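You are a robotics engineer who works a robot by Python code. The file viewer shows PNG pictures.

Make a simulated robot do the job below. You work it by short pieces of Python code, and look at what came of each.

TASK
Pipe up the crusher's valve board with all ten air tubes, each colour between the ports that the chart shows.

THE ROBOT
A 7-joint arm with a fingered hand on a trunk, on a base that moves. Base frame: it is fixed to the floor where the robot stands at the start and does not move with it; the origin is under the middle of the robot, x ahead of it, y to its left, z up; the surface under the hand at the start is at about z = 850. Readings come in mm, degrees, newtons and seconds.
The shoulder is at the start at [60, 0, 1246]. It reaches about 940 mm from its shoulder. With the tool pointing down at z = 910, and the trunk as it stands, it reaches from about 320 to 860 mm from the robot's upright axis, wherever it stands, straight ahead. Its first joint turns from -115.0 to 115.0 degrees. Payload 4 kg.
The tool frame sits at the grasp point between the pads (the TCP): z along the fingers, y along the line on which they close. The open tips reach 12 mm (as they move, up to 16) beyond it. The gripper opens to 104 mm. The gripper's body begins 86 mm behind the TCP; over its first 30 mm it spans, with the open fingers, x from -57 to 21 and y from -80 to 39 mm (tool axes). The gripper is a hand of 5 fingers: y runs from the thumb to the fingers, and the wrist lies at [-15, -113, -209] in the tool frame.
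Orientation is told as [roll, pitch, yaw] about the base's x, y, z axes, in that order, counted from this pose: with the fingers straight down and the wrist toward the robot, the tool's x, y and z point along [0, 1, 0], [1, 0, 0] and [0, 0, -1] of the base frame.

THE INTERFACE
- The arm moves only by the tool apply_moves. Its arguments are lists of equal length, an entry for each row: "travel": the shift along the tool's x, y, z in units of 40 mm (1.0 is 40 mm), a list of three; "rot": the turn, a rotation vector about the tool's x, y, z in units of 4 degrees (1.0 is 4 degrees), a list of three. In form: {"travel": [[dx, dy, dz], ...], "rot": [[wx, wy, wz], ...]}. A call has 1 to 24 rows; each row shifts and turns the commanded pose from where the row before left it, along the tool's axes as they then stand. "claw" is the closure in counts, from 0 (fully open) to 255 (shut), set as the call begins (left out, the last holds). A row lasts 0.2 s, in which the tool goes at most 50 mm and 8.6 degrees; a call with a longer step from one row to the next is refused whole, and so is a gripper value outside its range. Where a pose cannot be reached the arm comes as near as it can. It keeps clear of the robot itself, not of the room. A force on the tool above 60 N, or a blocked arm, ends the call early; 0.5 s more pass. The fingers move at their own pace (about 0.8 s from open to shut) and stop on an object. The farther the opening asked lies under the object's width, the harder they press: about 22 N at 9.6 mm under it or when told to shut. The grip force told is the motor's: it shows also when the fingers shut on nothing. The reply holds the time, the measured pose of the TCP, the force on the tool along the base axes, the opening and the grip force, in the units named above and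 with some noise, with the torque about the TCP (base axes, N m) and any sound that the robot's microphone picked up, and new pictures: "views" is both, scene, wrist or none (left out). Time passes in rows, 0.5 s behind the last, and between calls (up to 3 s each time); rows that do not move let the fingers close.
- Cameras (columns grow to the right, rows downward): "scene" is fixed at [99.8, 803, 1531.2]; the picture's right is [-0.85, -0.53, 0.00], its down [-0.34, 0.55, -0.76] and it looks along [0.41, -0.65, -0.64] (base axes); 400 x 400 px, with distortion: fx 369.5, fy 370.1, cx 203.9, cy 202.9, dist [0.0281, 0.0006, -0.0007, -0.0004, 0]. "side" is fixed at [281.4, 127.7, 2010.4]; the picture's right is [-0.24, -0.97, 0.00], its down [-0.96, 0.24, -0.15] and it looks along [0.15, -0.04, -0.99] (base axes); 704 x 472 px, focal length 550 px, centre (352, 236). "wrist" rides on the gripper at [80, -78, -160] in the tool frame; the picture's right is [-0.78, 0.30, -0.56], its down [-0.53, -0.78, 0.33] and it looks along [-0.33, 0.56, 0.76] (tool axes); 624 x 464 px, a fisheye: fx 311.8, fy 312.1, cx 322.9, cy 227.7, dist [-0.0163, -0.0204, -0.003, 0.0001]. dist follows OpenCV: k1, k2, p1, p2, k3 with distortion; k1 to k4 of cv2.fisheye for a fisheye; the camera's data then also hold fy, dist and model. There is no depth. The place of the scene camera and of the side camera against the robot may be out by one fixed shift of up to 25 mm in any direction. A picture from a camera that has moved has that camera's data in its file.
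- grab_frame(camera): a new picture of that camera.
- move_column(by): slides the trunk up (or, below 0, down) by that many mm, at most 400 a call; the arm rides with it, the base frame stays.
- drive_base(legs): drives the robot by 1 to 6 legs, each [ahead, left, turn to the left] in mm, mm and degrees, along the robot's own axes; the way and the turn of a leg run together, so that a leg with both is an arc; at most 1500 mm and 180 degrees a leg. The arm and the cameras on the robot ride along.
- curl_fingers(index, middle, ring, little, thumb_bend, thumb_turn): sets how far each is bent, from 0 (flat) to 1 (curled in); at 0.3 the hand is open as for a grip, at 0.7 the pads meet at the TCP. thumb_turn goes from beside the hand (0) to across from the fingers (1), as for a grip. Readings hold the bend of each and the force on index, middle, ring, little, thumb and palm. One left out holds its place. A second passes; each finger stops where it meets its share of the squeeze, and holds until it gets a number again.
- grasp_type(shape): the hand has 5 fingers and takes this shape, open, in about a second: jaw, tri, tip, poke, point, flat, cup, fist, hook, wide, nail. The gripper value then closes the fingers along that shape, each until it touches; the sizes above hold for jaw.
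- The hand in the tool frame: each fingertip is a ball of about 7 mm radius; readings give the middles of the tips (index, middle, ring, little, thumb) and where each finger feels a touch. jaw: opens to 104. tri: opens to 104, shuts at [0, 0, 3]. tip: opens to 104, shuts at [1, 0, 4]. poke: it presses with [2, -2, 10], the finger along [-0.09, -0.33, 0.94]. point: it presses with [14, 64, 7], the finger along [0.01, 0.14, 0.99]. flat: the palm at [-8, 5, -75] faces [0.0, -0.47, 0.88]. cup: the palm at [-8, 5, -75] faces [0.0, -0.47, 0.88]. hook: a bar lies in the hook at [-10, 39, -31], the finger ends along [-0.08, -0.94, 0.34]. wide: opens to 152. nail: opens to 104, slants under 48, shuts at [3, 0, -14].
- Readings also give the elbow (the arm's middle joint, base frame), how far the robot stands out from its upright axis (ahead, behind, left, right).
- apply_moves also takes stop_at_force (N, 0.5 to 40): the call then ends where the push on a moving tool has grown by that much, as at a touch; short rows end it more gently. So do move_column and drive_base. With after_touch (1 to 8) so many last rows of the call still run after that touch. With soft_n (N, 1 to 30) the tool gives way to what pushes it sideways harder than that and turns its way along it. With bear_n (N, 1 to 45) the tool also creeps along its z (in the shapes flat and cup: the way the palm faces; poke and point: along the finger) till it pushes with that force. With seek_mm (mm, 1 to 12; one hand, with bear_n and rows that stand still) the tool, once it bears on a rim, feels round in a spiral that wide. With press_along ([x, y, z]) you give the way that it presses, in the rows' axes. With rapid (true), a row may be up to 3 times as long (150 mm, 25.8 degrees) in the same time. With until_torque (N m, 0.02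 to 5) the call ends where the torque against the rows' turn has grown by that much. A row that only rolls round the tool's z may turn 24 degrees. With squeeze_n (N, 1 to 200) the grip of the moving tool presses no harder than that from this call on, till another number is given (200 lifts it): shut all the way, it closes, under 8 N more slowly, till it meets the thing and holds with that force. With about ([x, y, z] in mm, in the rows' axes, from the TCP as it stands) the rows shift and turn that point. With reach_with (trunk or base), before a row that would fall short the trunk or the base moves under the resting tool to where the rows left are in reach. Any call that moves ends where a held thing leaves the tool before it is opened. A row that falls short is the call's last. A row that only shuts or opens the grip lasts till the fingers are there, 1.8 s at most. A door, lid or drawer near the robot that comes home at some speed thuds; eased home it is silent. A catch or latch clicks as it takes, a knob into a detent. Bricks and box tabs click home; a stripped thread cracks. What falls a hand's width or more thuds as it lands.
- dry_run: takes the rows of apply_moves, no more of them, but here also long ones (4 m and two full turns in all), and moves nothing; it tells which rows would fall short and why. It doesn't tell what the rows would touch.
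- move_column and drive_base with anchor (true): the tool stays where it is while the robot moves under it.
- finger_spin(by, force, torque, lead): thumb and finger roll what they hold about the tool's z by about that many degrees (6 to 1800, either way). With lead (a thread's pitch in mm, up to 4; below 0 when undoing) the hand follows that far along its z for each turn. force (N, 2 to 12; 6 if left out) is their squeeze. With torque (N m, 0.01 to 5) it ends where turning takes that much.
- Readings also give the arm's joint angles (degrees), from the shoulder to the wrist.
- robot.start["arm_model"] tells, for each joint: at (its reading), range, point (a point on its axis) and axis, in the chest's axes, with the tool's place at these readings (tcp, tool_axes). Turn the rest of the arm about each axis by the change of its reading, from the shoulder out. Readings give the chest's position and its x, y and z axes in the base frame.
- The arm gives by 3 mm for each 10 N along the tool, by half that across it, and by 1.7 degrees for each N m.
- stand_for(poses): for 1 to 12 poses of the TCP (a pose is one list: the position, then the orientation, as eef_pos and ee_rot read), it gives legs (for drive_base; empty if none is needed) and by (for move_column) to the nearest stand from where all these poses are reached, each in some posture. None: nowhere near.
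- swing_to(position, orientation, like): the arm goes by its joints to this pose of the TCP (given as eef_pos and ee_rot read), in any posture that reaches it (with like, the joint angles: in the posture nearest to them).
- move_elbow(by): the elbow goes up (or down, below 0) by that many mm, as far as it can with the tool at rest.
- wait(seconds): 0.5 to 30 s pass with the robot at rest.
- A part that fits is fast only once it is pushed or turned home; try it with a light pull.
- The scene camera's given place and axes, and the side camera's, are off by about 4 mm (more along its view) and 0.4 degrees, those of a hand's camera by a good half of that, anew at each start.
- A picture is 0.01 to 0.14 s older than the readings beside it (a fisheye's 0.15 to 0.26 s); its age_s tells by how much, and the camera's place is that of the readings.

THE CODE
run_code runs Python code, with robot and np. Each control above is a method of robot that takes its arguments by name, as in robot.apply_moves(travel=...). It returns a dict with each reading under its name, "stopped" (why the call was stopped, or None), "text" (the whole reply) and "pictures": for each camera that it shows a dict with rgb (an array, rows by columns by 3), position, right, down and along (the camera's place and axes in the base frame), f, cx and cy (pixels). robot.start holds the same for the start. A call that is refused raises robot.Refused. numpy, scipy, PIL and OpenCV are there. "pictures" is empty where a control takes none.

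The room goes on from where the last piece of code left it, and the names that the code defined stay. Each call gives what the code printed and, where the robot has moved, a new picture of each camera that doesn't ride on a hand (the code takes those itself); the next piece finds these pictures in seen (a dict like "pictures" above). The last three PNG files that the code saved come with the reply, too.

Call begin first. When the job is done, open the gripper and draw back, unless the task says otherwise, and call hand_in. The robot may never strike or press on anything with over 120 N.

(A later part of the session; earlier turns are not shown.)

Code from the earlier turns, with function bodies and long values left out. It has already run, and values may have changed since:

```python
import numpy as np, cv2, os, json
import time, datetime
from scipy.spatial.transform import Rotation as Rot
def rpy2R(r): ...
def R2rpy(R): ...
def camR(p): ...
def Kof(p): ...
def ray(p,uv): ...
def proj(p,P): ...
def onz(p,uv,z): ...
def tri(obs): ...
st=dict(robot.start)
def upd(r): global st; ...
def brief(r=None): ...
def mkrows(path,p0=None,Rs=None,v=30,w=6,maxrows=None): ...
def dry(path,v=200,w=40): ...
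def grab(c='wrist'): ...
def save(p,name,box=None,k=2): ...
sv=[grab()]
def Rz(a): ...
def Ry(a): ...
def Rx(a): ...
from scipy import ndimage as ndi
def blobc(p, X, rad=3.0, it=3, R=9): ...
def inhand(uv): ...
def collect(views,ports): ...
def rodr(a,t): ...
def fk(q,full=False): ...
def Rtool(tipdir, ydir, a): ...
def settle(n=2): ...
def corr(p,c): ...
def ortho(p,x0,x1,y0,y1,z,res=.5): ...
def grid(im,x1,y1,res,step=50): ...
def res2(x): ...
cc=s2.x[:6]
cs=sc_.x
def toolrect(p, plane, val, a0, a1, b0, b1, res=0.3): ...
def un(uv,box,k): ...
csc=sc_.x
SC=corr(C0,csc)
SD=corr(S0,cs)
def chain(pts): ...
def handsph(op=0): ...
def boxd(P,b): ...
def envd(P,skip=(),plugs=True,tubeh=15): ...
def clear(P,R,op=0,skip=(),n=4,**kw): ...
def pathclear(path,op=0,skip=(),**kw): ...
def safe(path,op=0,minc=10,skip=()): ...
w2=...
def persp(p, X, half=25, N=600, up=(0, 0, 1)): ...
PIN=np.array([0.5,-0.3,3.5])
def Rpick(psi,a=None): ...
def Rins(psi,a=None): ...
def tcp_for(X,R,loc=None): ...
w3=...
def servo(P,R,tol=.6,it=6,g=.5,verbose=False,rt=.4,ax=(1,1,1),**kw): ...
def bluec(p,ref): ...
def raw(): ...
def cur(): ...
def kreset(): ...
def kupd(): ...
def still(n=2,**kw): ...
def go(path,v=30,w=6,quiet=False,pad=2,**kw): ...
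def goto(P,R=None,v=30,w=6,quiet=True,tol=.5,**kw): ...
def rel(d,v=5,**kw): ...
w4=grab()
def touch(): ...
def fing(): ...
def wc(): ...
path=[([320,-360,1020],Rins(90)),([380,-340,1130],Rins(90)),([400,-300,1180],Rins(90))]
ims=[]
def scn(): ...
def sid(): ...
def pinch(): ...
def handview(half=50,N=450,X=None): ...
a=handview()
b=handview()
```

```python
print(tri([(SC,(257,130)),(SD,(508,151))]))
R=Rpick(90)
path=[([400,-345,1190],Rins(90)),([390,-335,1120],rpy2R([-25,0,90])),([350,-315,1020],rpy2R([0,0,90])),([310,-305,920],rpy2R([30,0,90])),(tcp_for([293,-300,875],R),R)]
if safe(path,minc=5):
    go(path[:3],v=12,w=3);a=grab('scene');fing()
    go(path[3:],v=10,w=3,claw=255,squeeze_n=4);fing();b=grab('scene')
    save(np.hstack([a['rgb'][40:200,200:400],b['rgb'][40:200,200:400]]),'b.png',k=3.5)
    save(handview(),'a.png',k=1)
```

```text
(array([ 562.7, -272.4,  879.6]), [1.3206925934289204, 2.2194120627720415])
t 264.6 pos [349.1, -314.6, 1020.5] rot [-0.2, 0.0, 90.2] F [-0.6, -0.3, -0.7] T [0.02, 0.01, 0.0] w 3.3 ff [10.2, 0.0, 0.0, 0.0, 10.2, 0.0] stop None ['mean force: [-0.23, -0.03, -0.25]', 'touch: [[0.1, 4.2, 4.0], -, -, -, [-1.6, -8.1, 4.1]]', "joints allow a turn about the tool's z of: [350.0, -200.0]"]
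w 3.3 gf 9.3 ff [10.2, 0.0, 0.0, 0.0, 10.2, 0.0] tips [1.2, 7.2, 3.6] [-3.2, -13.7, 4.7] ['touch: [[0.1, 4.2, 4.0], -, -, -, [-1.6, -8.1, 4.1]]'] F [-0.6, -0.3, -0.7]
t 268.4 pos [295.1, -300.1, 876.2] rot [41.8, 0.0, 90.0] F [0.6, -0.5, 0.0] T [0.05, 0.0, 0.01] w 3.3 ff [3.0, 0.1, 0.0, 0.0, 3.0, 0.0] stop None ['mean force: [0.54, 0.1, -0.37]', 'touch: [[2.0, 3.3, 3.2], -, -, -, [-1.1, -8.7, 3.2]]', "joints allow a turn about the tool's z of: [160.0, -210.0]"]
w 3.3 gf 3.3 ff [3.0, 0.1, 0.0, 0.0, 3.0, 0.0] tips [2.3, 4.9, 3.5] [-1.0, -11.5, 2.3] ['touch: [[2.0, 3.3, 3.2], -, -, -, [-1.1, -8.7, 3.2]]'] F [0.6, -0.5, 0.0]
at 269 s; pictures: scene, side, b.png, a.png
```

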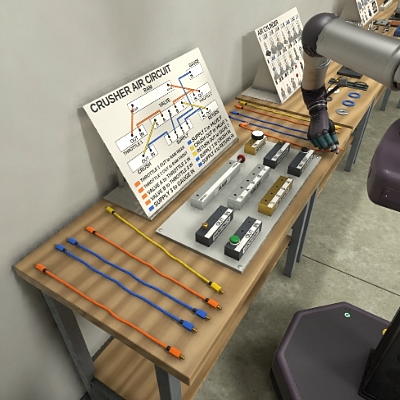

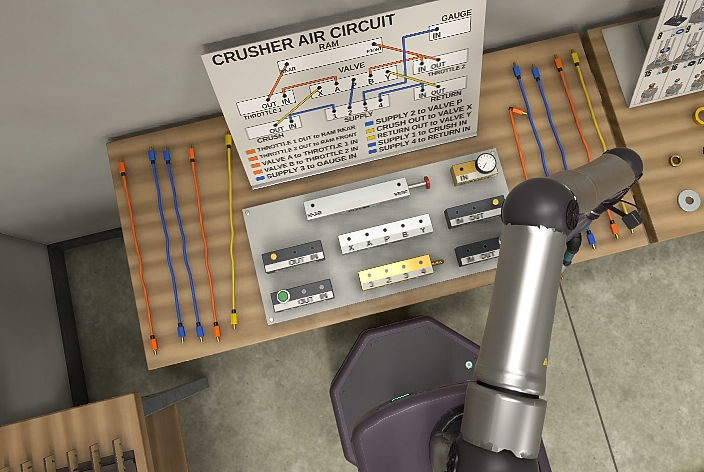

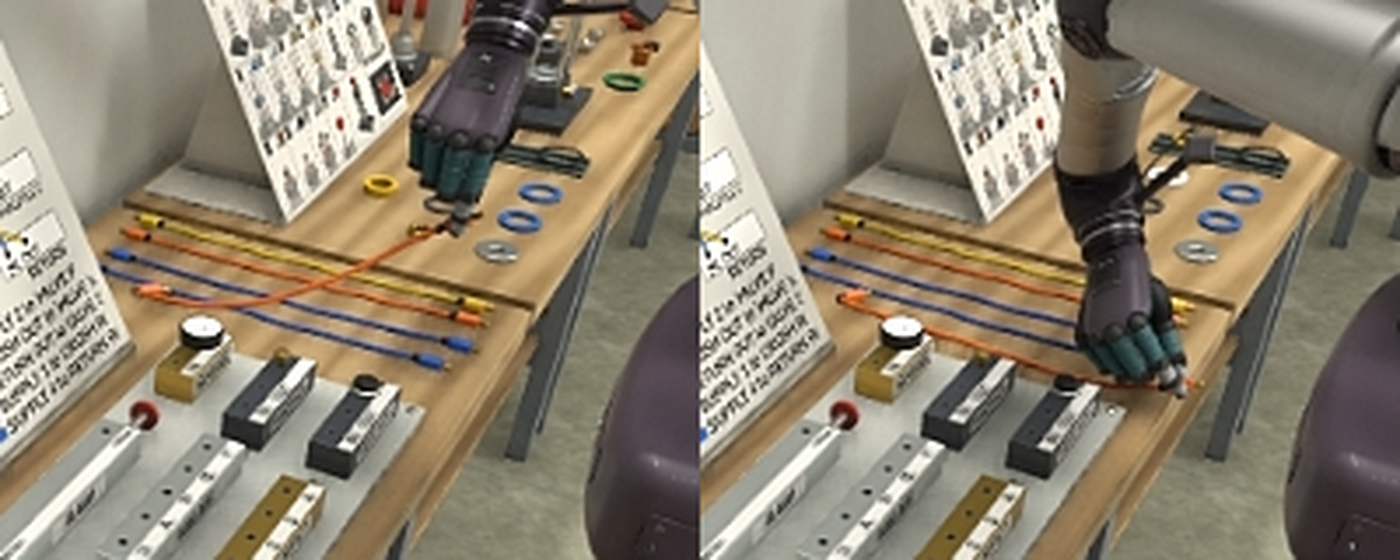

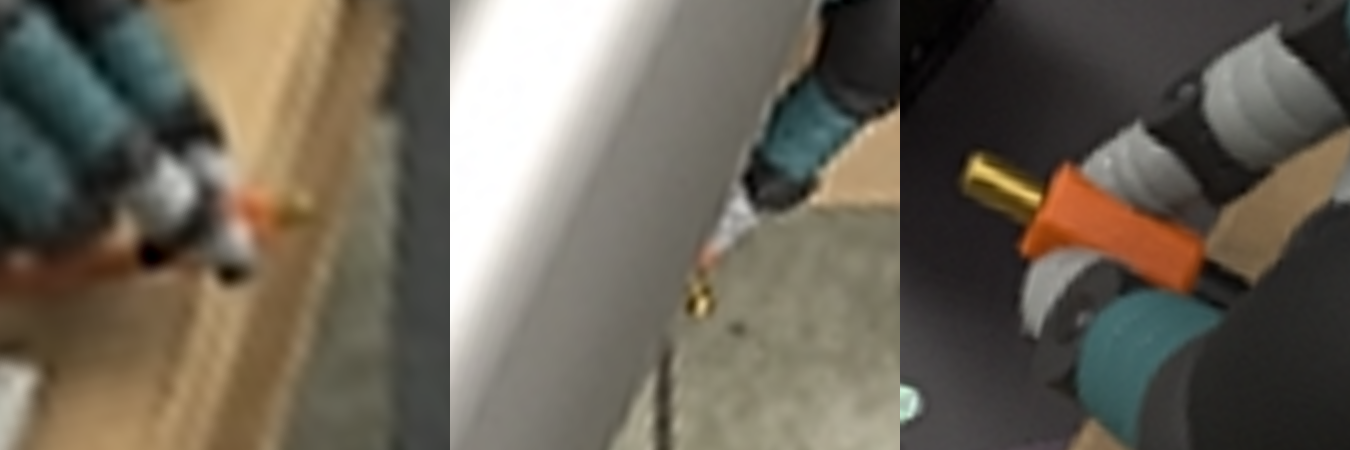

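```python
goto(tcp_for([294,-300,862],R),R,v=4);still(5);fing()
rel([0,0,-5.5],v=1.5,stop_at_force=2,pad=0);still(4);fing();ims=[wc()]
still(4,claw=208);ims.append(wc())
rel([0,0,40],v=8,quiet=True);
path=[([420,-320,960],rpy2R([20,0,60])),([600,-370,960],rpy2R([0,0,20]))]
if safe(path):
    go(path);w=corr(grab(),cc);save(w,'a.png',k=1.5)
    save(grid(ortho(w,560,720,-380,-240,856,res=.25),720,-240,.25,step=20),'b.png',k=1)
save(np.hstack(ims),'c.png',k=5)
```

```text
w 3.8 gf 4.2 ff [4.0, 0.0, 0.0, 0.0, 3.9, 0.0] tips [2.3, 4.9, 3.5] [-2.4, -11.6, 3.4] ['touch: [[3.0, 2.9, 3.1], -, -, -, [-1.5, -8.1, 3.2]]'] F [-0.1, 1.4, -0.8]
t 273.9 pos [296.2, -299.7, 860.6] rot [42.0, 0.1, 90.0] F [-0.5, -0.2, 0.2] T [0.01, 0.0, -0.01] w 3.7 ff [2.8, 0.1, 0.0, 0.0, 3.3, 0.0] stop stopped in row 4: the force on the tool changed by as much as was asked; the commanded pose now lies on the row's line, as far along as the tool got ['touch: [[1.5, 4.1, 4.1], -, -, -, [-2.4, -7.9, 2.8]]', "joints allow a turn about the tool's z of: [160.0, -210.0]", "stopped in row 4: the force on the tool changed by as much as was asked; the commanded pose now lies on the row's line, as far along as the tool got"]
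w 3.7 gf 2.9 ff [3.0, 0.0, 0.0, 0.0, 3.2, 0.0] tips [1.0, 6.6, 4.0] [-1.5, -11.1, 2.9] ['touch: [[0.6, 3.5, 3.9], -, -, -, [-1.5, -8.1, 3.1]]'] F [-0.2, -1.2, 0.2]
t 281.7 pos [599.8, -371.0, 960.5] rot [0.5, 0.2, 20.0] F [-0.2, -0.2, -0.5] T [0.01, 0.0, 0.0] w 19.9 ff [0.0, 0.0, 0.0, 0.0, 0.0, 0.0] stop None ['mean force: [0.49, -0.73, -0.01]', "joints allow a turn about the tool's z of: [80.0, -40.0]"]
at 282 s; pictures: scene, side, a.png, b.png, c.png
```

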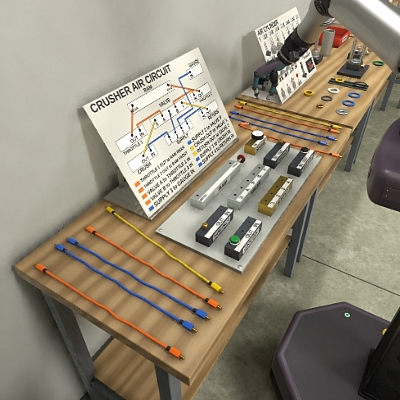

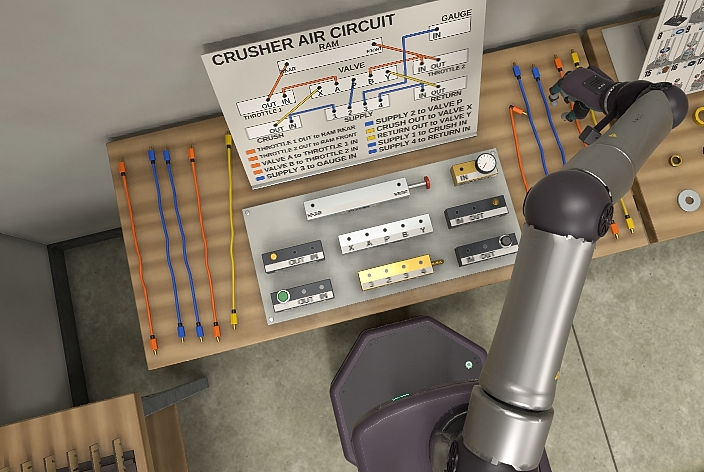

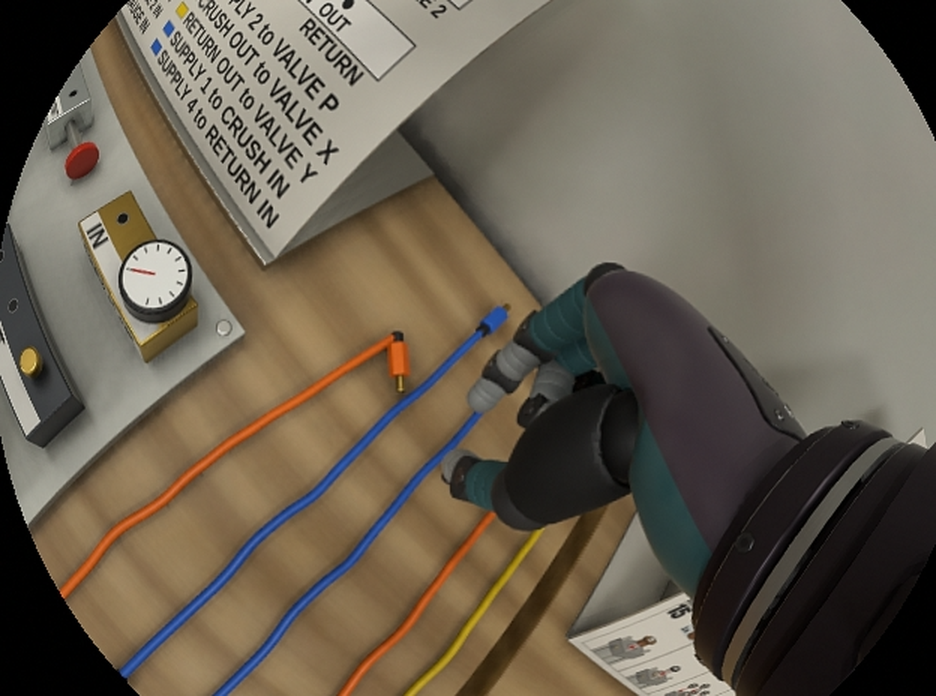

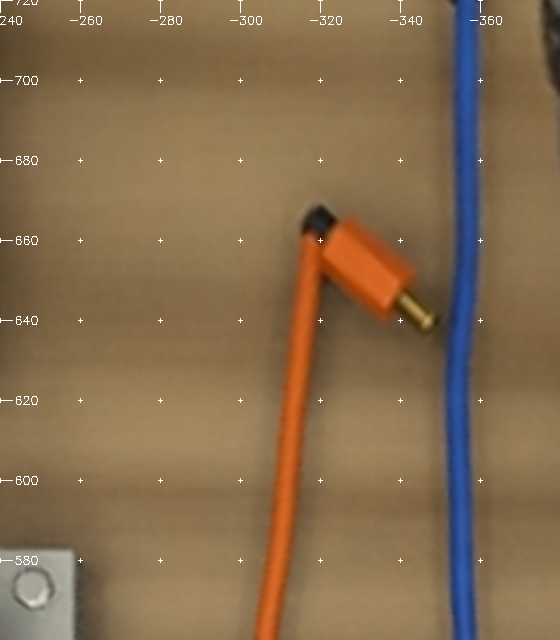

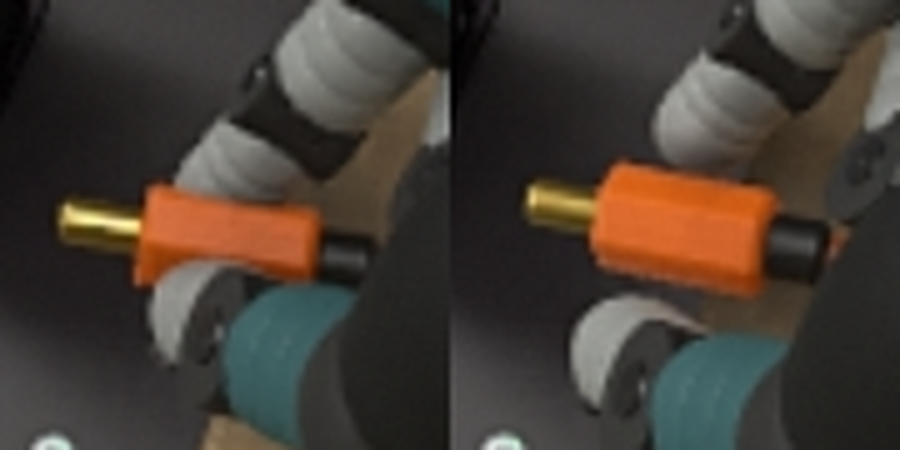

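```python
R=rpy2R([0,0,-43]);X=np.array([651.5,-334,0])
P=tcp_for(X+[0,0,880],R)
path=[([600,-340,960],rpy2R([0,0,-10])),(P+[0,0,40],R),(P,R)]
if safe(path,minc=8):
    go(path,claw=212);goto(P,R);print(st['joint angles'])
    goto(tcp_for(X+[0,0,865],R),R,v=5);fing();ims=[wc()]
    r=rel([0,0,-9],v=1,stop_at_force=2.5,pad=0);still(2);fing();print(pinch());ims.append(wc())
    rel([0,0,-2],v=1,quiet=True);fing();print(pinch());ims.append(wc())
    save(np.hstack(ims),'c.png',k=5)
```

```text
t 285.9 pos [651.3, -334.6, 880.8] rot [0.1, 0.1, -42.9] F [0.3, 0.2, 0.2] T [-0.02, 0.0, -0.02] w 14.8 ff [0.0, 0.0, 0.0, 0.0, 0.0, 0.0] stop None ['mean force: [0.25, -0.12, -0.2]', "joints allow a turn about the tool's z of: [0.0, -90.0]"]
[5.2, 80.4, -43.7, 67.1, -95.2, -19.7, 142.8]
w 14.8 gf 0.1 ff [0.0, 0.0, 0.0, 0.0, 0.1, 0.0] tips [0.5, 15.9, 4.2] [0.3, -16.4, 3.6] [] F [-0.4, -0.7, -0.4]
t 291.4 pos [650.5, -335.7, 862.2] rot [0.0, -0.3, -42.9] F [0.0, -0.8, 1.1] T [0.03, -0.01, 0.0] w 16.2 ff [0.3, 0.0, 0.0, 0.1, 0.1, 0.0] stop stopped in row 9: the force on the tool changed by as much as was asked; the commanded pose now lies on the row's line, as far along as the tool got ["joints allow a turn about the tool's z of: [0.0, 0.0]", "stopped in row 9: the force on the tool changed by as much as was asked; the commanded pose now lies on the row's line, as far along as the tool got"]
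w 16.2 gf 0.2 ff [0.0, 0.0, 0.1, 0.1, 0.1, 0.0] tips [0.3, 16.4, 3.4] [0.2, -17.3, 2.9] [] F [-0.1, 1.2, 0.0]
[ 650.7 -335.1  858.7]
w 16.2 gf 0.1 ff [1.4, 0.0, 0.1, 0.1, 1.9, 0.0] tips [0.3, 16.4, 3.4] [0.2, -17.3, 2.9] ['touch: [[3.6, 17.4, 13.0], -, -, -, [4.3, -20.3, 12.4]]'] F [0.6, 0.0, 3.0]
[ 650.7 -335.1  856.7]
at 293 s; pictures: scene, side, c.png
```

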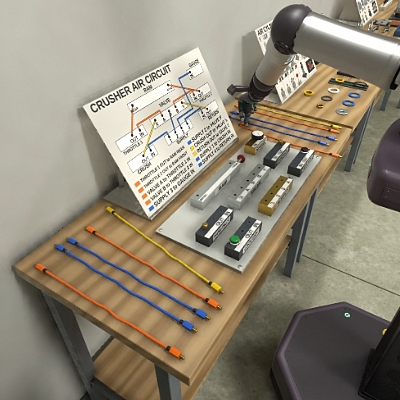

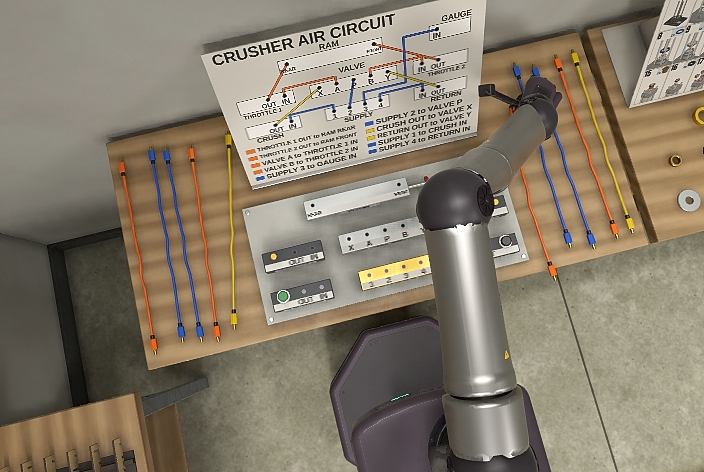

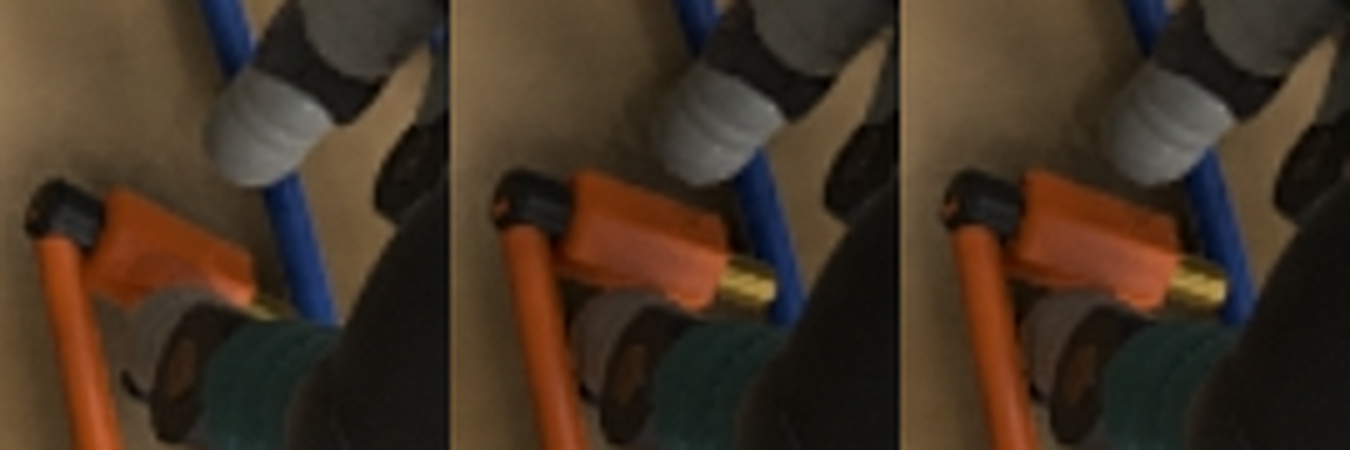

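```python
still(8,claw=255,squeeze_n=3);fing();ims=[wc()]
rel([0,0,12],v=4,quiet=True);fing();ims.append(wc())
upd(robot.wait(seconds=8));fing();ims.append(wc())
save(np.hstack(ims),'c.png',k=5)
```

```text
w 9.4 gf 3.2 ff [4.5, 0.0, 0.1, 0.1, 3.1, 0.0] tips [0.7, 12.5, 3.5] [0.1, -13.0, 3.1] ['touch: [[0.7, 9.8, 8.8], -, -, -, [2.4, -8.3, 7.1]]'] F [0.9, -0.9, 3.0]
t 296.2 pos [651.7, -334.0, 871.2] rot [0.1, -0.3, -43.0] F [0.5, 0.1, 0.5] T [-0.01, 0.01, -0.02] w 0.0 ff [0.1, 0.1, 0.0, 0.0, 0.1, 0.0] stop stopped in row 5: the held thing left the tool; the commanded pose is now the measured one ['mean force: [0.15, 0.22, -0.47]', "joints allow a turn about the tool's z of: [0.0, 0.0]", 'stopped in row 5: the held thing left the tool; the commanded pose is now the measured one']
w 0.0 gf 2.7 ff [0.1, 0.1, 0.0, 0.0, 0.1, 0.0] tips [1.8, 5.7, 4.5] [0.8, -7.2, 3.1] [] F [0.5, 0.1, 0.5]
w 0.0 gf 2.9 ff [0.1, 0.0, 0.0, 0.1, 0.0, 0.0] tips [1.9, 3.5, 3.6] [0.8, -7.2, 3.1] [] F [0.3, -0.1, 2.6]
at 304 s; pictures: scene, side, c.png
```

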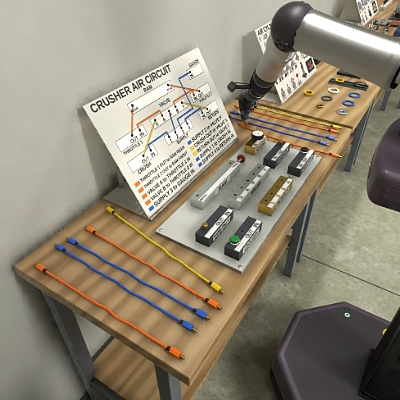

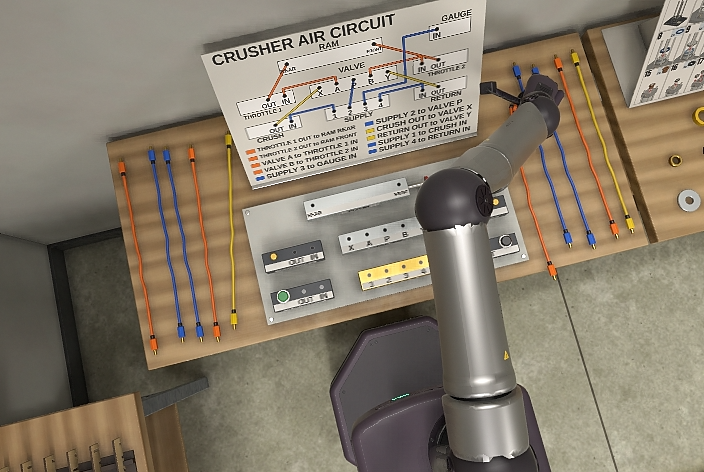

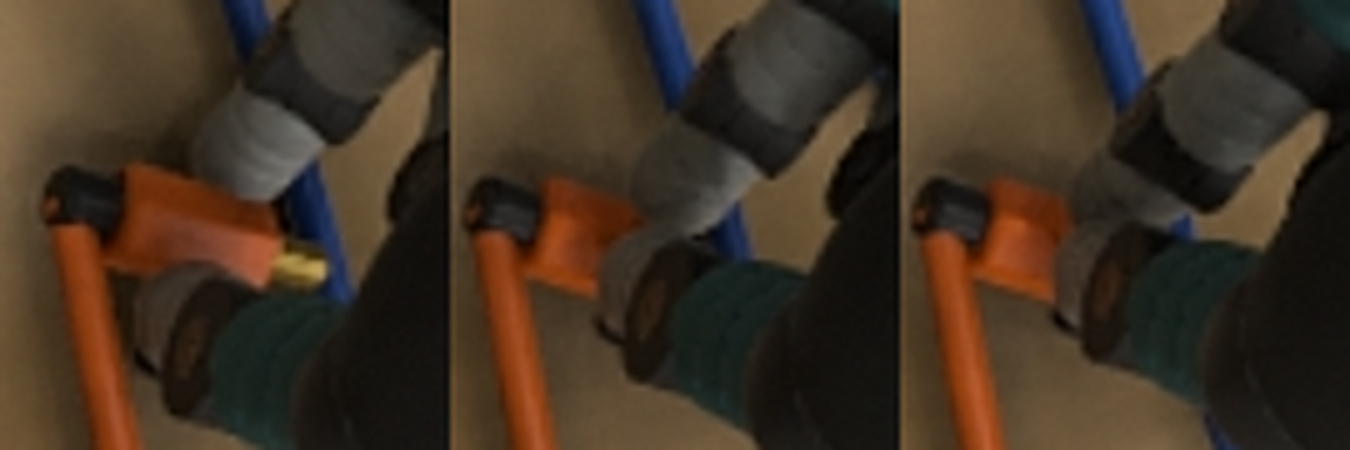

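```python
rel([0,0,15],v=5,quiet=True);still(3,claw=208);rel([0,0,60],v=15,quiet=True)
R=Rpick(90)
path=[([520,-340,980],rpy2R([0,0,10])),([380,-320,960],rpy2R([20,0,70])),(tcp_for([294,-275,890],R),R)]
if safe(path):
    go(path);goto(path[-1][0],R);print(st['joint angles'])
    w=corr(grab(),cc)
    save(grid(ortho(w,260,350,-340,-260,856,res=.12),350,-260,.12,step=10),'b.png',k=1)
```

```text
NOT OK (9.0, 'curl', 'ret', [297.0, -275.0, 892.0]) every row is in reach
fingertips at the last pose, as now bent (base frame): [[294.0, -260.0, 890.0], [335.0, -279.0, 921.0], [352.0, -283.0, 917.0], [366.0, -284.0, 914.0], [295.0, -294.0, 890.0]]
at 308 s; pictures: scene, side
```

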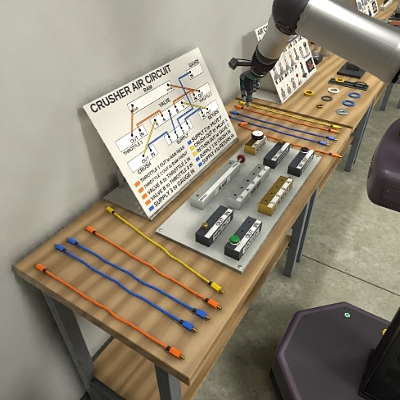

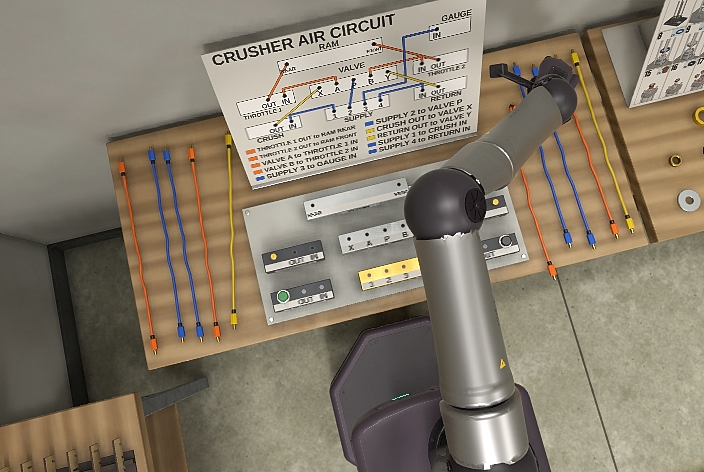

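```python
path=[([520,-340,980],rpy2R([0,0,10])),([380,-320,960],rpy2R([20,0,70])),(tcp_for([330,-305,885],R),R)]
if safe(path):
    go(path);goto(path[-1][0],R);print(st['joint angles'])
    w=corr(grab(),cc);wE=w
    save(grid(ortho(w,260,350,-340,-260,856,res=.12),350,-260,.12,step=10),'b.png',k=1)
```

```text
t 314.9 pos [333.9, -305.8, 889.3] rot [42.1, -0.1, 90.2] F [-0.3, -1.1, 0.8] T [0.01, -0.01, 0.0] w 16.5 ff [0.0, 0.0, 0.1, 0.0, 0.0, 0.0] stop None ['mean force: [-0.35, -0.13, -0.16]', "joints allow a turn about the tool's z of: [160.0, -30.0]"]
[27.2, 90.1, -40.4, 51.6, -141.2, -105.0, 41.0]
at 316 s; pictures: scene, side, b.png
```

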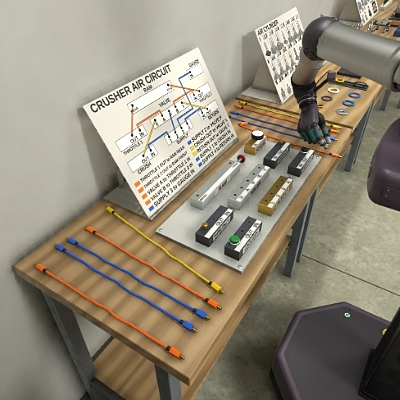

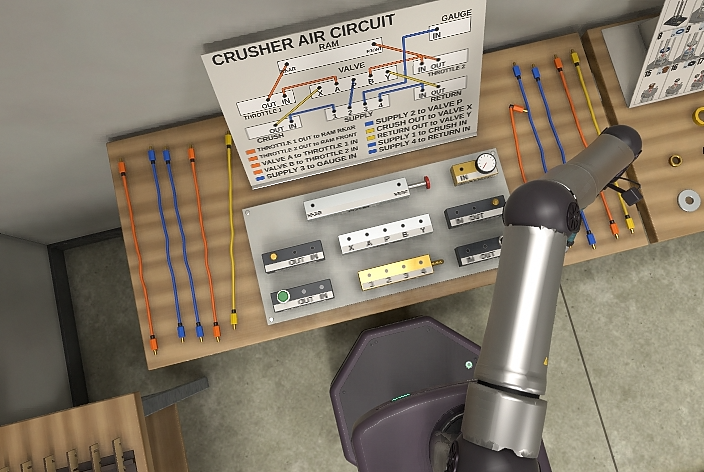

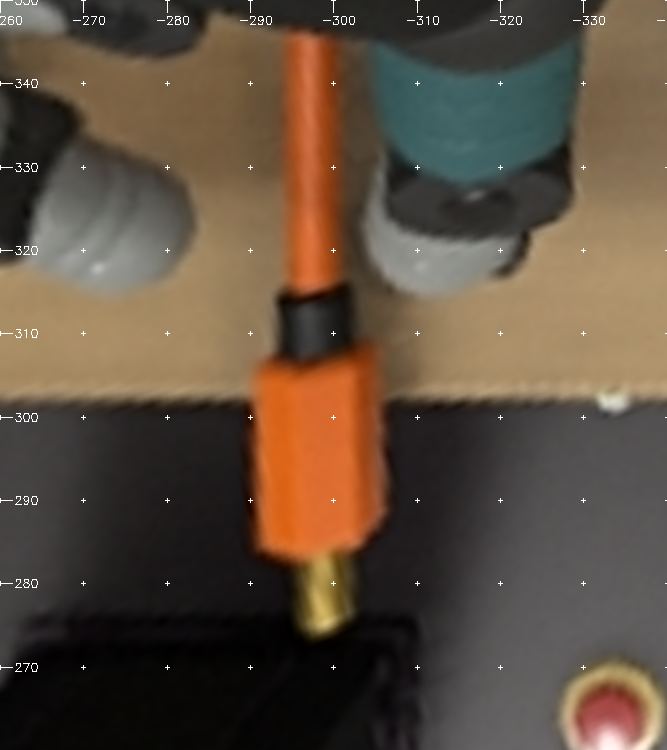

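```python
DIM=dict(hf=6.0,hb=11.5,rp=2.8,lp=10.0,rc=4.15,lc=7.0)
def _cyl(o,d,r,s0,s1):
    a=d[:,0]**2+d[:,1]**2;b=o[0]*d[:,0]+o[1]*d[:,1];c=o[0]**2+o[1]**2-r*r
    D=b*b-a*c;okk=D>0;sq=np.sqrt(np.maximum(D,0));t0=(-b-sq)/a;t1=(-b+sq)/a
    dz=np.where(np.abs(d[:,2])<1e-9,1e-9,d[:,2]);ta=(s0-o[2])/dz;tb=(s1-o[2])/dz
    tn=np.minimum(ta,tb);tf=np.maximum(ta,tb);t=np.maximum(t0,tn)
    hit=okk&(t<np.minimum(t1,tf))
    lat=(o[0]*d[:,1]-o[1]*d[:,0])/np.sqrt(a)/r
    return np.where(hit,t,np.inf),tn>t0,lat
def render(o,d,D=None):
    D=D or DIM;n=len(d);lab=np.zeros(n,int)
    N=np.array([[np.cos(k*np.pi/3),np.sin(k*np.pi/3),0] for k in range(3)]+[[0,0,1.]]);h=np.array([D['hf']]*3+[D['hb']])
    dn=d@N.T;dn=np.where(np.abs(dn)<1e-9,1e-9,dn);on=N@o
    ta=(-h-on)/dn;tb=(h-on)/dn;tn=np.minimum(ta,tb);T=tn.max(1);hit=T<np.maximum(ta,tb).min(1)
    lab=np.where(hit,1+tn.argmax(1),0);T=np.where(hit,T,np.inf)
    for r,s0,s1 in ((D['rp'],D['hb'],D['hb']+D['lp']-.7),(D['rp']-.6,D['hb'],D['hb']+D['lp'])):
        t,cap,lat=_cyl(o,d,r,s0,s1);m=t<T
        lab=np.where(m,5+np.clip(((lat*r/D['rp']+1)*2.5).astype(int),0,4),lab);T=np.minimum(T,t)
    t,cap,lat=_cyl(o,d,D['rc'],-D['hb']-D['lc'],-D['hb']);lab=np.where(t<T,10,lab)
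    return lab
def frame(u,hint):
    u=np.array(u,float);u/=np.linalg.norm(u);x=np.array(hint,float)-u*(u@hint);x/=np.linalg.norm(x);return np.c_[x,np.cross(u,x),u]
COL={'o':lambda r,g,b:((r-1.75*g)/(r+20)>0.03)&(r>45)&(b<.45*r),'b':lambda r,g,b:(b>1.6*r)&(b>1.25*g)&(b>40),'y':lambda r,g,b:(b<.27*r)&(g>.68*r)&(g<1.05*r)&(r>55)}
def fitplug(w,c0,F0,prior=None,maskf=None,ss=3,D=None,rounds=3,blur=.7):
    # F0 columns: flat normal, third axis, plug axis (toward the pin)
    c=np.array(c0,float);F=F0.copy();o_=w['position']
    for rd in range(rounds):
        e=proj(w,[c+F[:,2]*22,c-F[:,2]*19]);px=312/np.linalg.norm(c-o_);mg=7.5*px+6
        x0,y0=np.maximum(np.floor(e.min(0)-mg).astype(int),0);x1,y1=np.minimum(np.ceil(e.max(0)+mg).astype(int),[624,464])
        H,W=y1-y0,x1-x0;I=w['rgb'][y0:y1,x0:x1]
        gy,gx=np.meshgrid(y0+(np.arange(H*ss)+.5)/ss-.5,x0+(np.arange(W*ss)+.5)/ss-.5,indexing='ij')
        rays=ray(w,np.c_[gx.ravel(),gy.ravel()])
        lab=render((o_-c)@F,rays@F,D).reshape(H*ss,W*ss)
        sil=(lab>0).reshape(H,ss,W,ss).any((1,3))
        k=3 if rd==0 else 2
        dil=ndi.binary_dilation(sil,iterations=k);B=cv2.inpaint(np.ascontiguousarray(I),dil.astype(np.uint8),2,cv2.INPAINT_TELEA).astype(float)
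        use=ndi.binary_dilation(sil,iterations=k+1);act=np.repeat(np.repeat(ndi.binary_dilation(sil,iterations=k+3),ss,0),ss,1).ravel()
        if maskf is not None:
            yy,xx=np.mgrid[y0:y1,x0:x1];use&=~maskf(xx,yy)
        Ib=cv2.GaussianBlur(I.astype(float),(0,0),blur)[use];ra=rays[act]
        def pose(x): return c+x[:3],F@Rot.from_rotvec(x[3:],degrees=True).as_matrix()
        def f(x,show=False):
            c_,F_=pose(x);l=np.zeros(H*ss*W*ss,int);l[act]=render((o_-c_)@F_,ra@F_,D)
            idx=(np.arange(H*ss)[:,None]//ss*W+np.arange(W*ss)[None]//ss).ravel()
            cov=np.bincount(idx*11+l,minlength=H*W*11).reshape(H,W,11)/ss**2
            cov=cv2.GaussianBlur(cov,(0,0),blur+.25)[use]
            y=Ib-cov[:,:1]*B[use];A_=cov[:,1:]
            # colours: body faces share a common colour plus small differences
            G=np.zeros((10,10));G[:4,:4]=(np.eye(4)-.25)*.3;G[4:9,4:9]=(np.eye(5)-.2)*.1;G+=np.eye(10)*1e-4
            col=np.linalg.solve(A_.T@A_+G,A_.T@y);r=(y-A_@col).ravel()/25
            r=np.sign(r)*np.sqrt(2*(np.sqrt(1+r*r*4)-1)/4)
            return np.r_[r,prior(c_,F_)] if prior else r
        x=np.zeros(6);st_=np.array([.25,.25,.25,1.2,1.2,3.]);r=f(x);lam=.05
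        for it in range(7):
            J=np.array([(f(x+np.eye(6)[i]*st_)-f(x-np.eye(6)[i]*st_))/2 for i in range(6)]).T
            Hh=J.T@J;done=True
            for sc in (2,1,.4):
                dx=-sc*np.linalg.solve(Hh+lam*np.eye(6),J.T@r)*st_;r2=f(x+dx)
                if r2@r2<r@r: x=x+dx;done=(r@r-r2@r2)<.002*(r@r);r=r2;break
            if done: break
        c,F=pose(x)
    return c,F,float(r@r/use.sum())
def drawplug(v,c,F,col=(0,255,0)):
    im=v['rgb'].copy();D=DIM;Rr=D['hf']/np.cos(np.pi/6)
    def pl(P,cl=True): cv2.polylines(im,[np.round(proj(v,c+np.array(P)@F.T)*16).astype(np.int32)],cl,col,1,cv2.LINE_AA,4)
    an=np.radians(np.arange(30,390,60));t=np.linspace(0,2*np.pi,24)
    for s in (-D['hb'],D['hb']): pl(np.c_[Rr*np.cos(an),Rr*np.sin(an),np.full(6,s)])
    pl(np.c_[D['rp']*np.cos(t),D['rp']*np.sin(t),np.full(24,D['hb']+D['lp'])]);pl(np.c_[D['rc']*np.cos(t),D['rc']*np.sin(t),np.full(24,-D['hb']-D['lc'])])
    return im
t0=time.time();ims=[]
for w,c0 in [(wE,[296,-298.3,856]),(corr(w3,cc),[352,-352.3,856]),(corr(w3,cc),[338,-399.5,856]),(corr(w4,cc),[352,-317,856]),(corr(w2,cc),[352,-351,856])]:
    c,F,e=fitplug(w,c0,frame([-1,0,0],[0,1,0]))
    print(c,'elev',np.round(np.degrees(np.arcsin(F[2,2])),1),'az',np.round(np.degrees(np.arctan2(-F[1,2],-F[0,2])),1),'roll',np.round(np.degrees(np.arcsin(F[2,0])),1),round(e,3),round(time.time()-t0,1))
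    ims.append(drawplug(persp(w,c,28,300),c,F))
save(np.hstack(ims),'a.png',k=1)
```

```text
[ 294.6 -296.3  851.3] elev 0.9 az 2.4 roll -1.8 0.304 1.2
[ 351.4 -351.5  850.7] elev -4.9 az -1.4 roll -6.0 0.205 2.9
[ 337.9 -399.2  854.4] elev -4.3 az 0.7 roll 8.2 0.248 4.0
[ 352.8 -316.1  856.5] elev -6.9 az -0.6 roll -4.1 0.274 5.7
[ 356.3 -351.3  851.2] elev -2.1 az -0.7 roll -4.1 0.223 8.2
at 316 s; pictures: a.png
```

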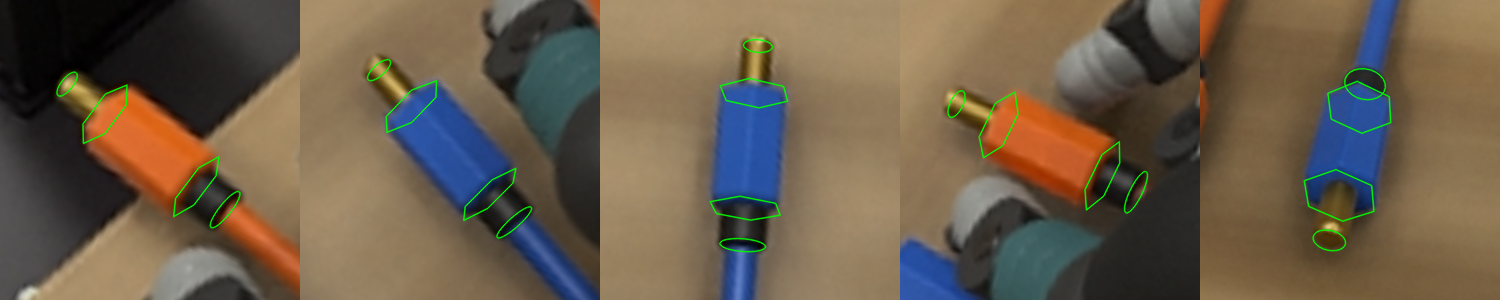

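```python
cases=[(wE,[296,-298.3,856]),(corr(w3,cc),[352,-352.3,856]),(corr(w3,cc),[338,-399.5,856]),(corr(w2,cc),[352,-351,856]),(corr(w2,cc),[352,-317,856])]
flat=lambda c,F:np.array([(c[2]-856)/.15,F[2,2]/.003,F[2,0]/.01])
fits=[fitplug(w,c0,frame([-1,0,0],[0,1,0]),prior=flat,rounds=2) for w,c0 in cases]
D=dict(DIM)
def score(D): return sum(fitplug(w,f[0],f[1],prior=flat,D=D,rounds=1)[2] for (w,_),f in zip(cases,fits))
t0=time.time()
for k,stp in [('hb',.4),('lp',.5),('hf',.25),('rp',.2),('rc',.2),('lc',.6)]:
    ys=[score({**D,k:D[k]+j*stp}) for j in (-1,0,1)];a_,b_,_=np.polyfit([-1,0,1],ys,2)
    D[k]+=stp*np.clip(-b_/2/a_ if a_>0 else -np.sign(b_),-1.5,1.5);print(k,round(D[k],2),np.round(ys,3).tolist(),round(time.time()-t0))
DIM=D
for (w,_),f in zip(cases,fits):
    c,F,e=fitplug(w,f[0],f[1],rounds=2)
    print(c,'elev',np.round(np.degrees(np.arcsin(F[2,2])),1),'az',np.round(np.degrees(np.arctan2(-F[1,2],-F[0,2])),1),'roll',np.round(np.degrees(np.arcsin(F[2,0])),1),round(e,3))
```

```text
hb 10.9 [1.171, 1.34, 1.606] 7
lp 10.75 [1.211, 1.142, 1.092] 17
hf 5.93 [1.12, 1.082, 1.22] 29
rp 2.89 [1.093, 1.075, 1.076] 40
rc 4.45 [1.13, 1.067, 1.023] 52
lc 7.23 [1.079, 1.021, 1.029] 63
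[ 296.7 -298.3  856. ] elev -0.1 az 1.6 roll -2.4 0.221
[ 352.4 -352.4  855.5] elev -2.7 az -0.9 roll -3.7 0.151
[ 338.  -399.3  854.9] elev -1.0 az 0.5 roll 7.4 0.172
[ 353.4 -351.7  854. ] elev -1.9 az -0.6 roll -3.5 0.205
[ 354.9 -315.4  852.6] elev -2.3 az 1.3 roll -0.1 0.199
at 316 s; pictures: none, as the robot has not moved
```

```python
DIM=dict(hf=6.0,hb=11.0,rp=2.95,lp=10.8,rc=4.45,lc=7.2);LT=21.8
cps=np.array([(corr(p,cc)['position']-p['tcp'][0])@p['tcp'][1] for p in sv]);cRs=Rot.from_matrix([p['tcp'][1].T@camR(corr(p,cc)) for p in sv])
CP=cps.mean(0);CR=cRs.mean().as_matrix();print(CP,cps.std(0))
def withpose(p,P,R):
    q=dict(p);q['position']=P+R@CP;q['right'],q['down'],q['along']=(R@CR).T;return q
def wr():
    p=grab();return withpose(p,*cur())
def wtool(p): return withpose(p,np.zeros(3),np.eye(3))
PM=np.array([0.3,-2.0,3.6])
def thumbmask(wt):
    cs_=[((0,-14,3.3),8.3),((.5,-18,-6),8.5),((1,-22.5,-16),9.5),((2,-28,-33),11),((3,-33,-50),15)]
    L=[(proj(wt,c)[0],r*312/np.linalg.norm(np.array(c)-CP)) for c,r in cs_]
    def m(xx,yy):
        o=np.zeros(xx.shape,bool)
        for uv,r in L: o|=np.hypot(xx-uv[0],yy-uv[1])<r
        return o
    return m
IH={}
def ihreset(a=48,s=0):
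    u=np.array([np.sin(np.radians(a)),0,np.cos(np.radians(a))]);IH.update(c=PM+u*s,F=frame(u,[0,1,0]))
def ih(p=None,rounds=2,say=True):
    p=p or grab();wt=wtool(p)
    def pr(c,F):
        n=np.cross([0,1,0],F[:,2]);n/=np.linalg.norm(n);return np.array([(c-PM)@n/.35])
    c,F,e=fitplug(wt,IH['c'],IH['F'],prior=pr,maskf=thumbmask(wt),rounds=rounds)
    u=F[:,2];IH.update(c=c,F=F,e=e,p=p,u=u,tip=c+u*LT,a=np.degrees(np.arctan2(u[0],u[2])),yaw=np.degrees(np.arcsin(u[1])),s=(c-PM)@u)
    if say: print('inhand a %.1f yaw %.1f s %.1f c %s tip %s e %.2f'%(IH['a'],IH['yaw'],IH['s'],c,IH['tip'],e))
    up=cur()[1].T@[0,0,1]
    return drawplug(persp(wt,c,32,400,up=up),c,F)
R=Rpick(90)
goto(tcp_for([296,-298.0,875],R,PM),R,v=10,claw=208)
goto(tcp_for([296,-298.0,856.5],R,PM),R,v=3,tol=.4);fing();print(cur()[0]+R@PM)
ims=[cv2.resize(wc(),(400,400),interpolation=cv2.INTER_CUBIC)]
still(8,claw=255,squeeze_n=3);fing();ihreset();ims.append(ih())
rel([0,0,8],v=4,quiet=True,claw=255,squeeze_n=10);still(5);fing();ims.append(ih())
save(np.hstack(ims),'a.png',k=1)
```

```text
[  82.7  -79.4 -162.2] [0.9 0.7 0.4]
w 16.8 gf 0.1 ff [0.1, 0.1, 0.0, 0.0, 1.2, 0.1] tips [0.8, 16.2, 4.3] [0.0, -18.4, 2.6] ['touch: [-, -, -, -, [-6.6, -17.3, 7.3]]'] F [0.5, -0.6, 1.4]
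[ 296.  -297.9  856.6]
w 8.7 gf 3.1 ff [3.4, 0.0, 0.0, 0.1, 3.7, 0.1] tips [0.9, 11.1, 4.0] [0.6, -14.5, 2.9] ['touch: [[0.5, 6.2, 4.7], -, -, -, [-1.6, -8.1, 5.1]]'] F [-0.9, -0.6, 0.0]
inhand a 46.6 yaw -0.1 s 0.3 c [ 0.3 -1.4  4.1] tip [16.1 -1.5 19.1] e 0.27
w 6.4 gf 4.1 ff [5.1, 0.0, 0.0, 0.0, 4.7, 0.0] tips [1.6, 10.8, 5.1] [0.3, -13.1, 2.7] ['touch: [[0.1, 5.0, 5.4], -, -, -, [-1.7, -8.7, 5.2]]'] F [0.2, 0.3, 0.2]
inhand a 46.1 yaw -0.7 s -0.1 c [ 0.1 -1.8  3.7] tip [15.9 -2.1 18.8] e 0.29
at 323 s; pictures: scene, side, a.png
```

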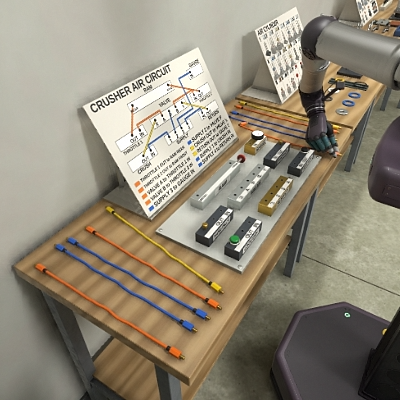

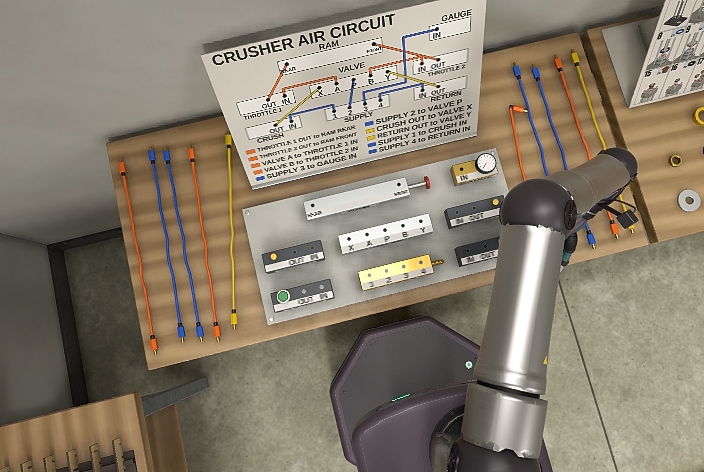

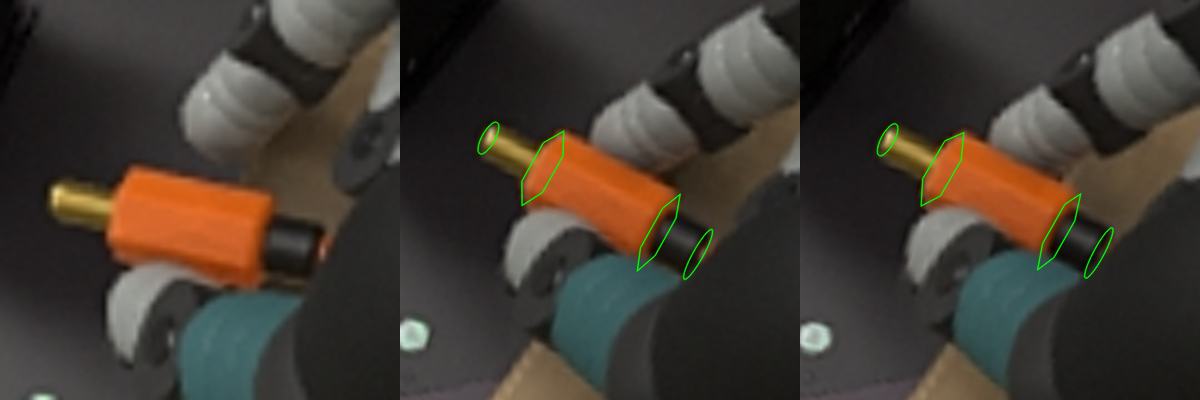

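```python
for i in range(3):
    still(6,claw=255,squeeze_n=12);fing()
im=ih();save(im,'a.png',k=1)
```

```text
w 8.0 gf 4.9 ff [5.7, 0.0, 0.0, 0.0, 5.6, 0.1] tips [1.7, 10.5, 3.9] [0.3, -13.1, 2.7] ['touch: [[-0.4, 6.1, 5.1], -, -, -, [-0.9, -8.7, 3.9]]'] F [-0.4, -0.6, -0.9]
w 6.9 gf 4.8 ff [5.5, 0.1, 0.0, 0.1, 5.3, 0.0] tips [1.7, 10.5, 3.9] [0.3, -13.1, 2.8] ['touch: [[0.0, 5.7, 4.2], -, -, -, [0.3, -8.5, 4.9]]'] F [-0.1, 0.1, 1.0]
w 6.8 gf 5.9 ff [5.5, 0.0, 0.0, 0.0, 5.3, 0.0] tips [1.7, 10.5, 3.9] [0.3, -13.1, 2.8] ['touch: [[-0.3, 6.2, 5.1], -, -, -, [0.6, -8.8, 5.2]]'] F [-0.5, -1.0, -0.8]
inhand a 47.1 yaw 1.1 s 0.3 c [ 0.3 -1.7  4. ] tip [16.3 -1.3 18.9] e 0.34
at 327 s; pictures: scene, side, a.png
```

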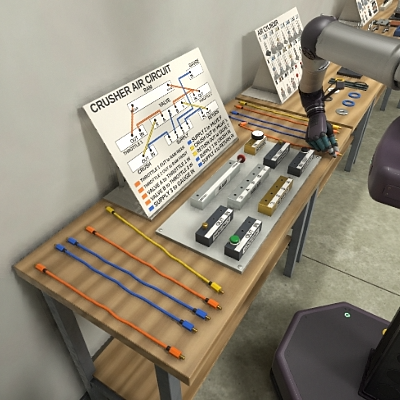

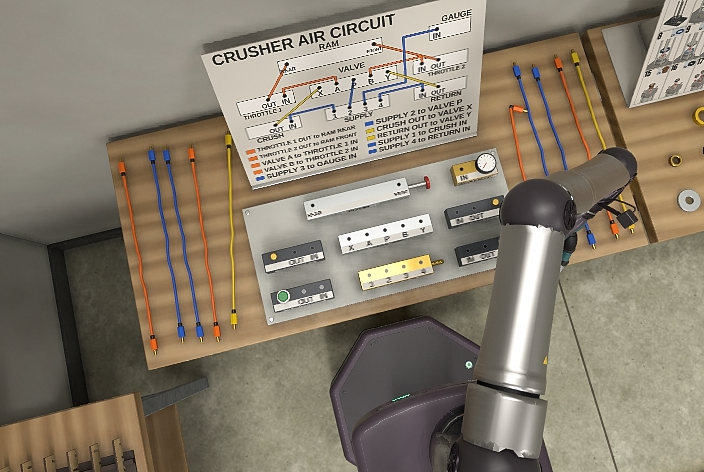

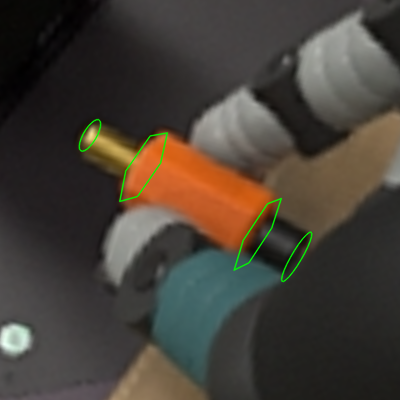

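```python
goto(tcp_for([293,-298.0,856.8],R,PM),R,v=3,tol=.4,claw=255,squeeze_n=4);fing()
still(4,claw=208)
rel([0,0,-1.8],v=1,quiet=True);fing();print(cur()[0]+R@PM)
still(8,claw=255,squeeze_n=3);fing();ihreset();ims=[ih()]
rel([0,0,8],v=4,quiet=True,claw=255,squeeze_n=12);still(5);fing();ims.append(ih())
save(np.hstack(ims),'a.png',k=1)
```

```text
w 8.3 gf 3.6 ff [3.3, 0.1, 0.0, 0.1, 3.1, 0.1] tips [1.7, 10.5, 3.9] [0.6, -13.9, 4.5] ['touch: [[1.6, 6.3, 3.8], -, -, -, [0.0, -7.2, 4.9]]'] F [0.0, 0.2, -0.3]
w 16.6 gf 0.0 ff [0.0, 0.1, 0.1, 0.0, 0.3, 0.0] tips [0.0, 16.0, 4.4] [-0.3, -18.4, 3.4] ['touch: [-, -, -, -, [-6.6, -16.7, 3.6]]'] F [-0.6, 0.5, 0.9]
[ 292.8 -297.9  854.8]
w 11.0 gf 3.1 ff [2.6, 0.1, 0.0, 0.1, 3.0, 0.1] tips [0.5, 12.8, 3.9] [0.4, -13.2, 3.4] ['touch: [[1.9, 7.9, 3.2], -, -, -, [-0.1, -7.4, 1.9]]'] F [-0.6, 0.1, 0.1]
inhand a 48.1 yaw 0.4 s 0.5 c [0.5 0.6 4.1] tip [16.8  0.8 18.7] e 0.24
w 0.0 gf 12.0 ff [10.0, 0.1, 0.0, 0.0, 16.5, 0.0] tips [3.7, 1.6, 2.9] [-7.0, -0.1, 1.0] ['touch: [[2.3, 7.2, -15.4], -, -, -, [-2.2, -2.0, -8.0]]'] F [0.6, -0.6, -0.1]
inhand a 43.4 yaw 5.6 s 2.5 c [1.8 0.7 5.2] tip [16.8  2.8 21. ] e 0.84
at 337 s; pictures: scene, side, a.png
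```

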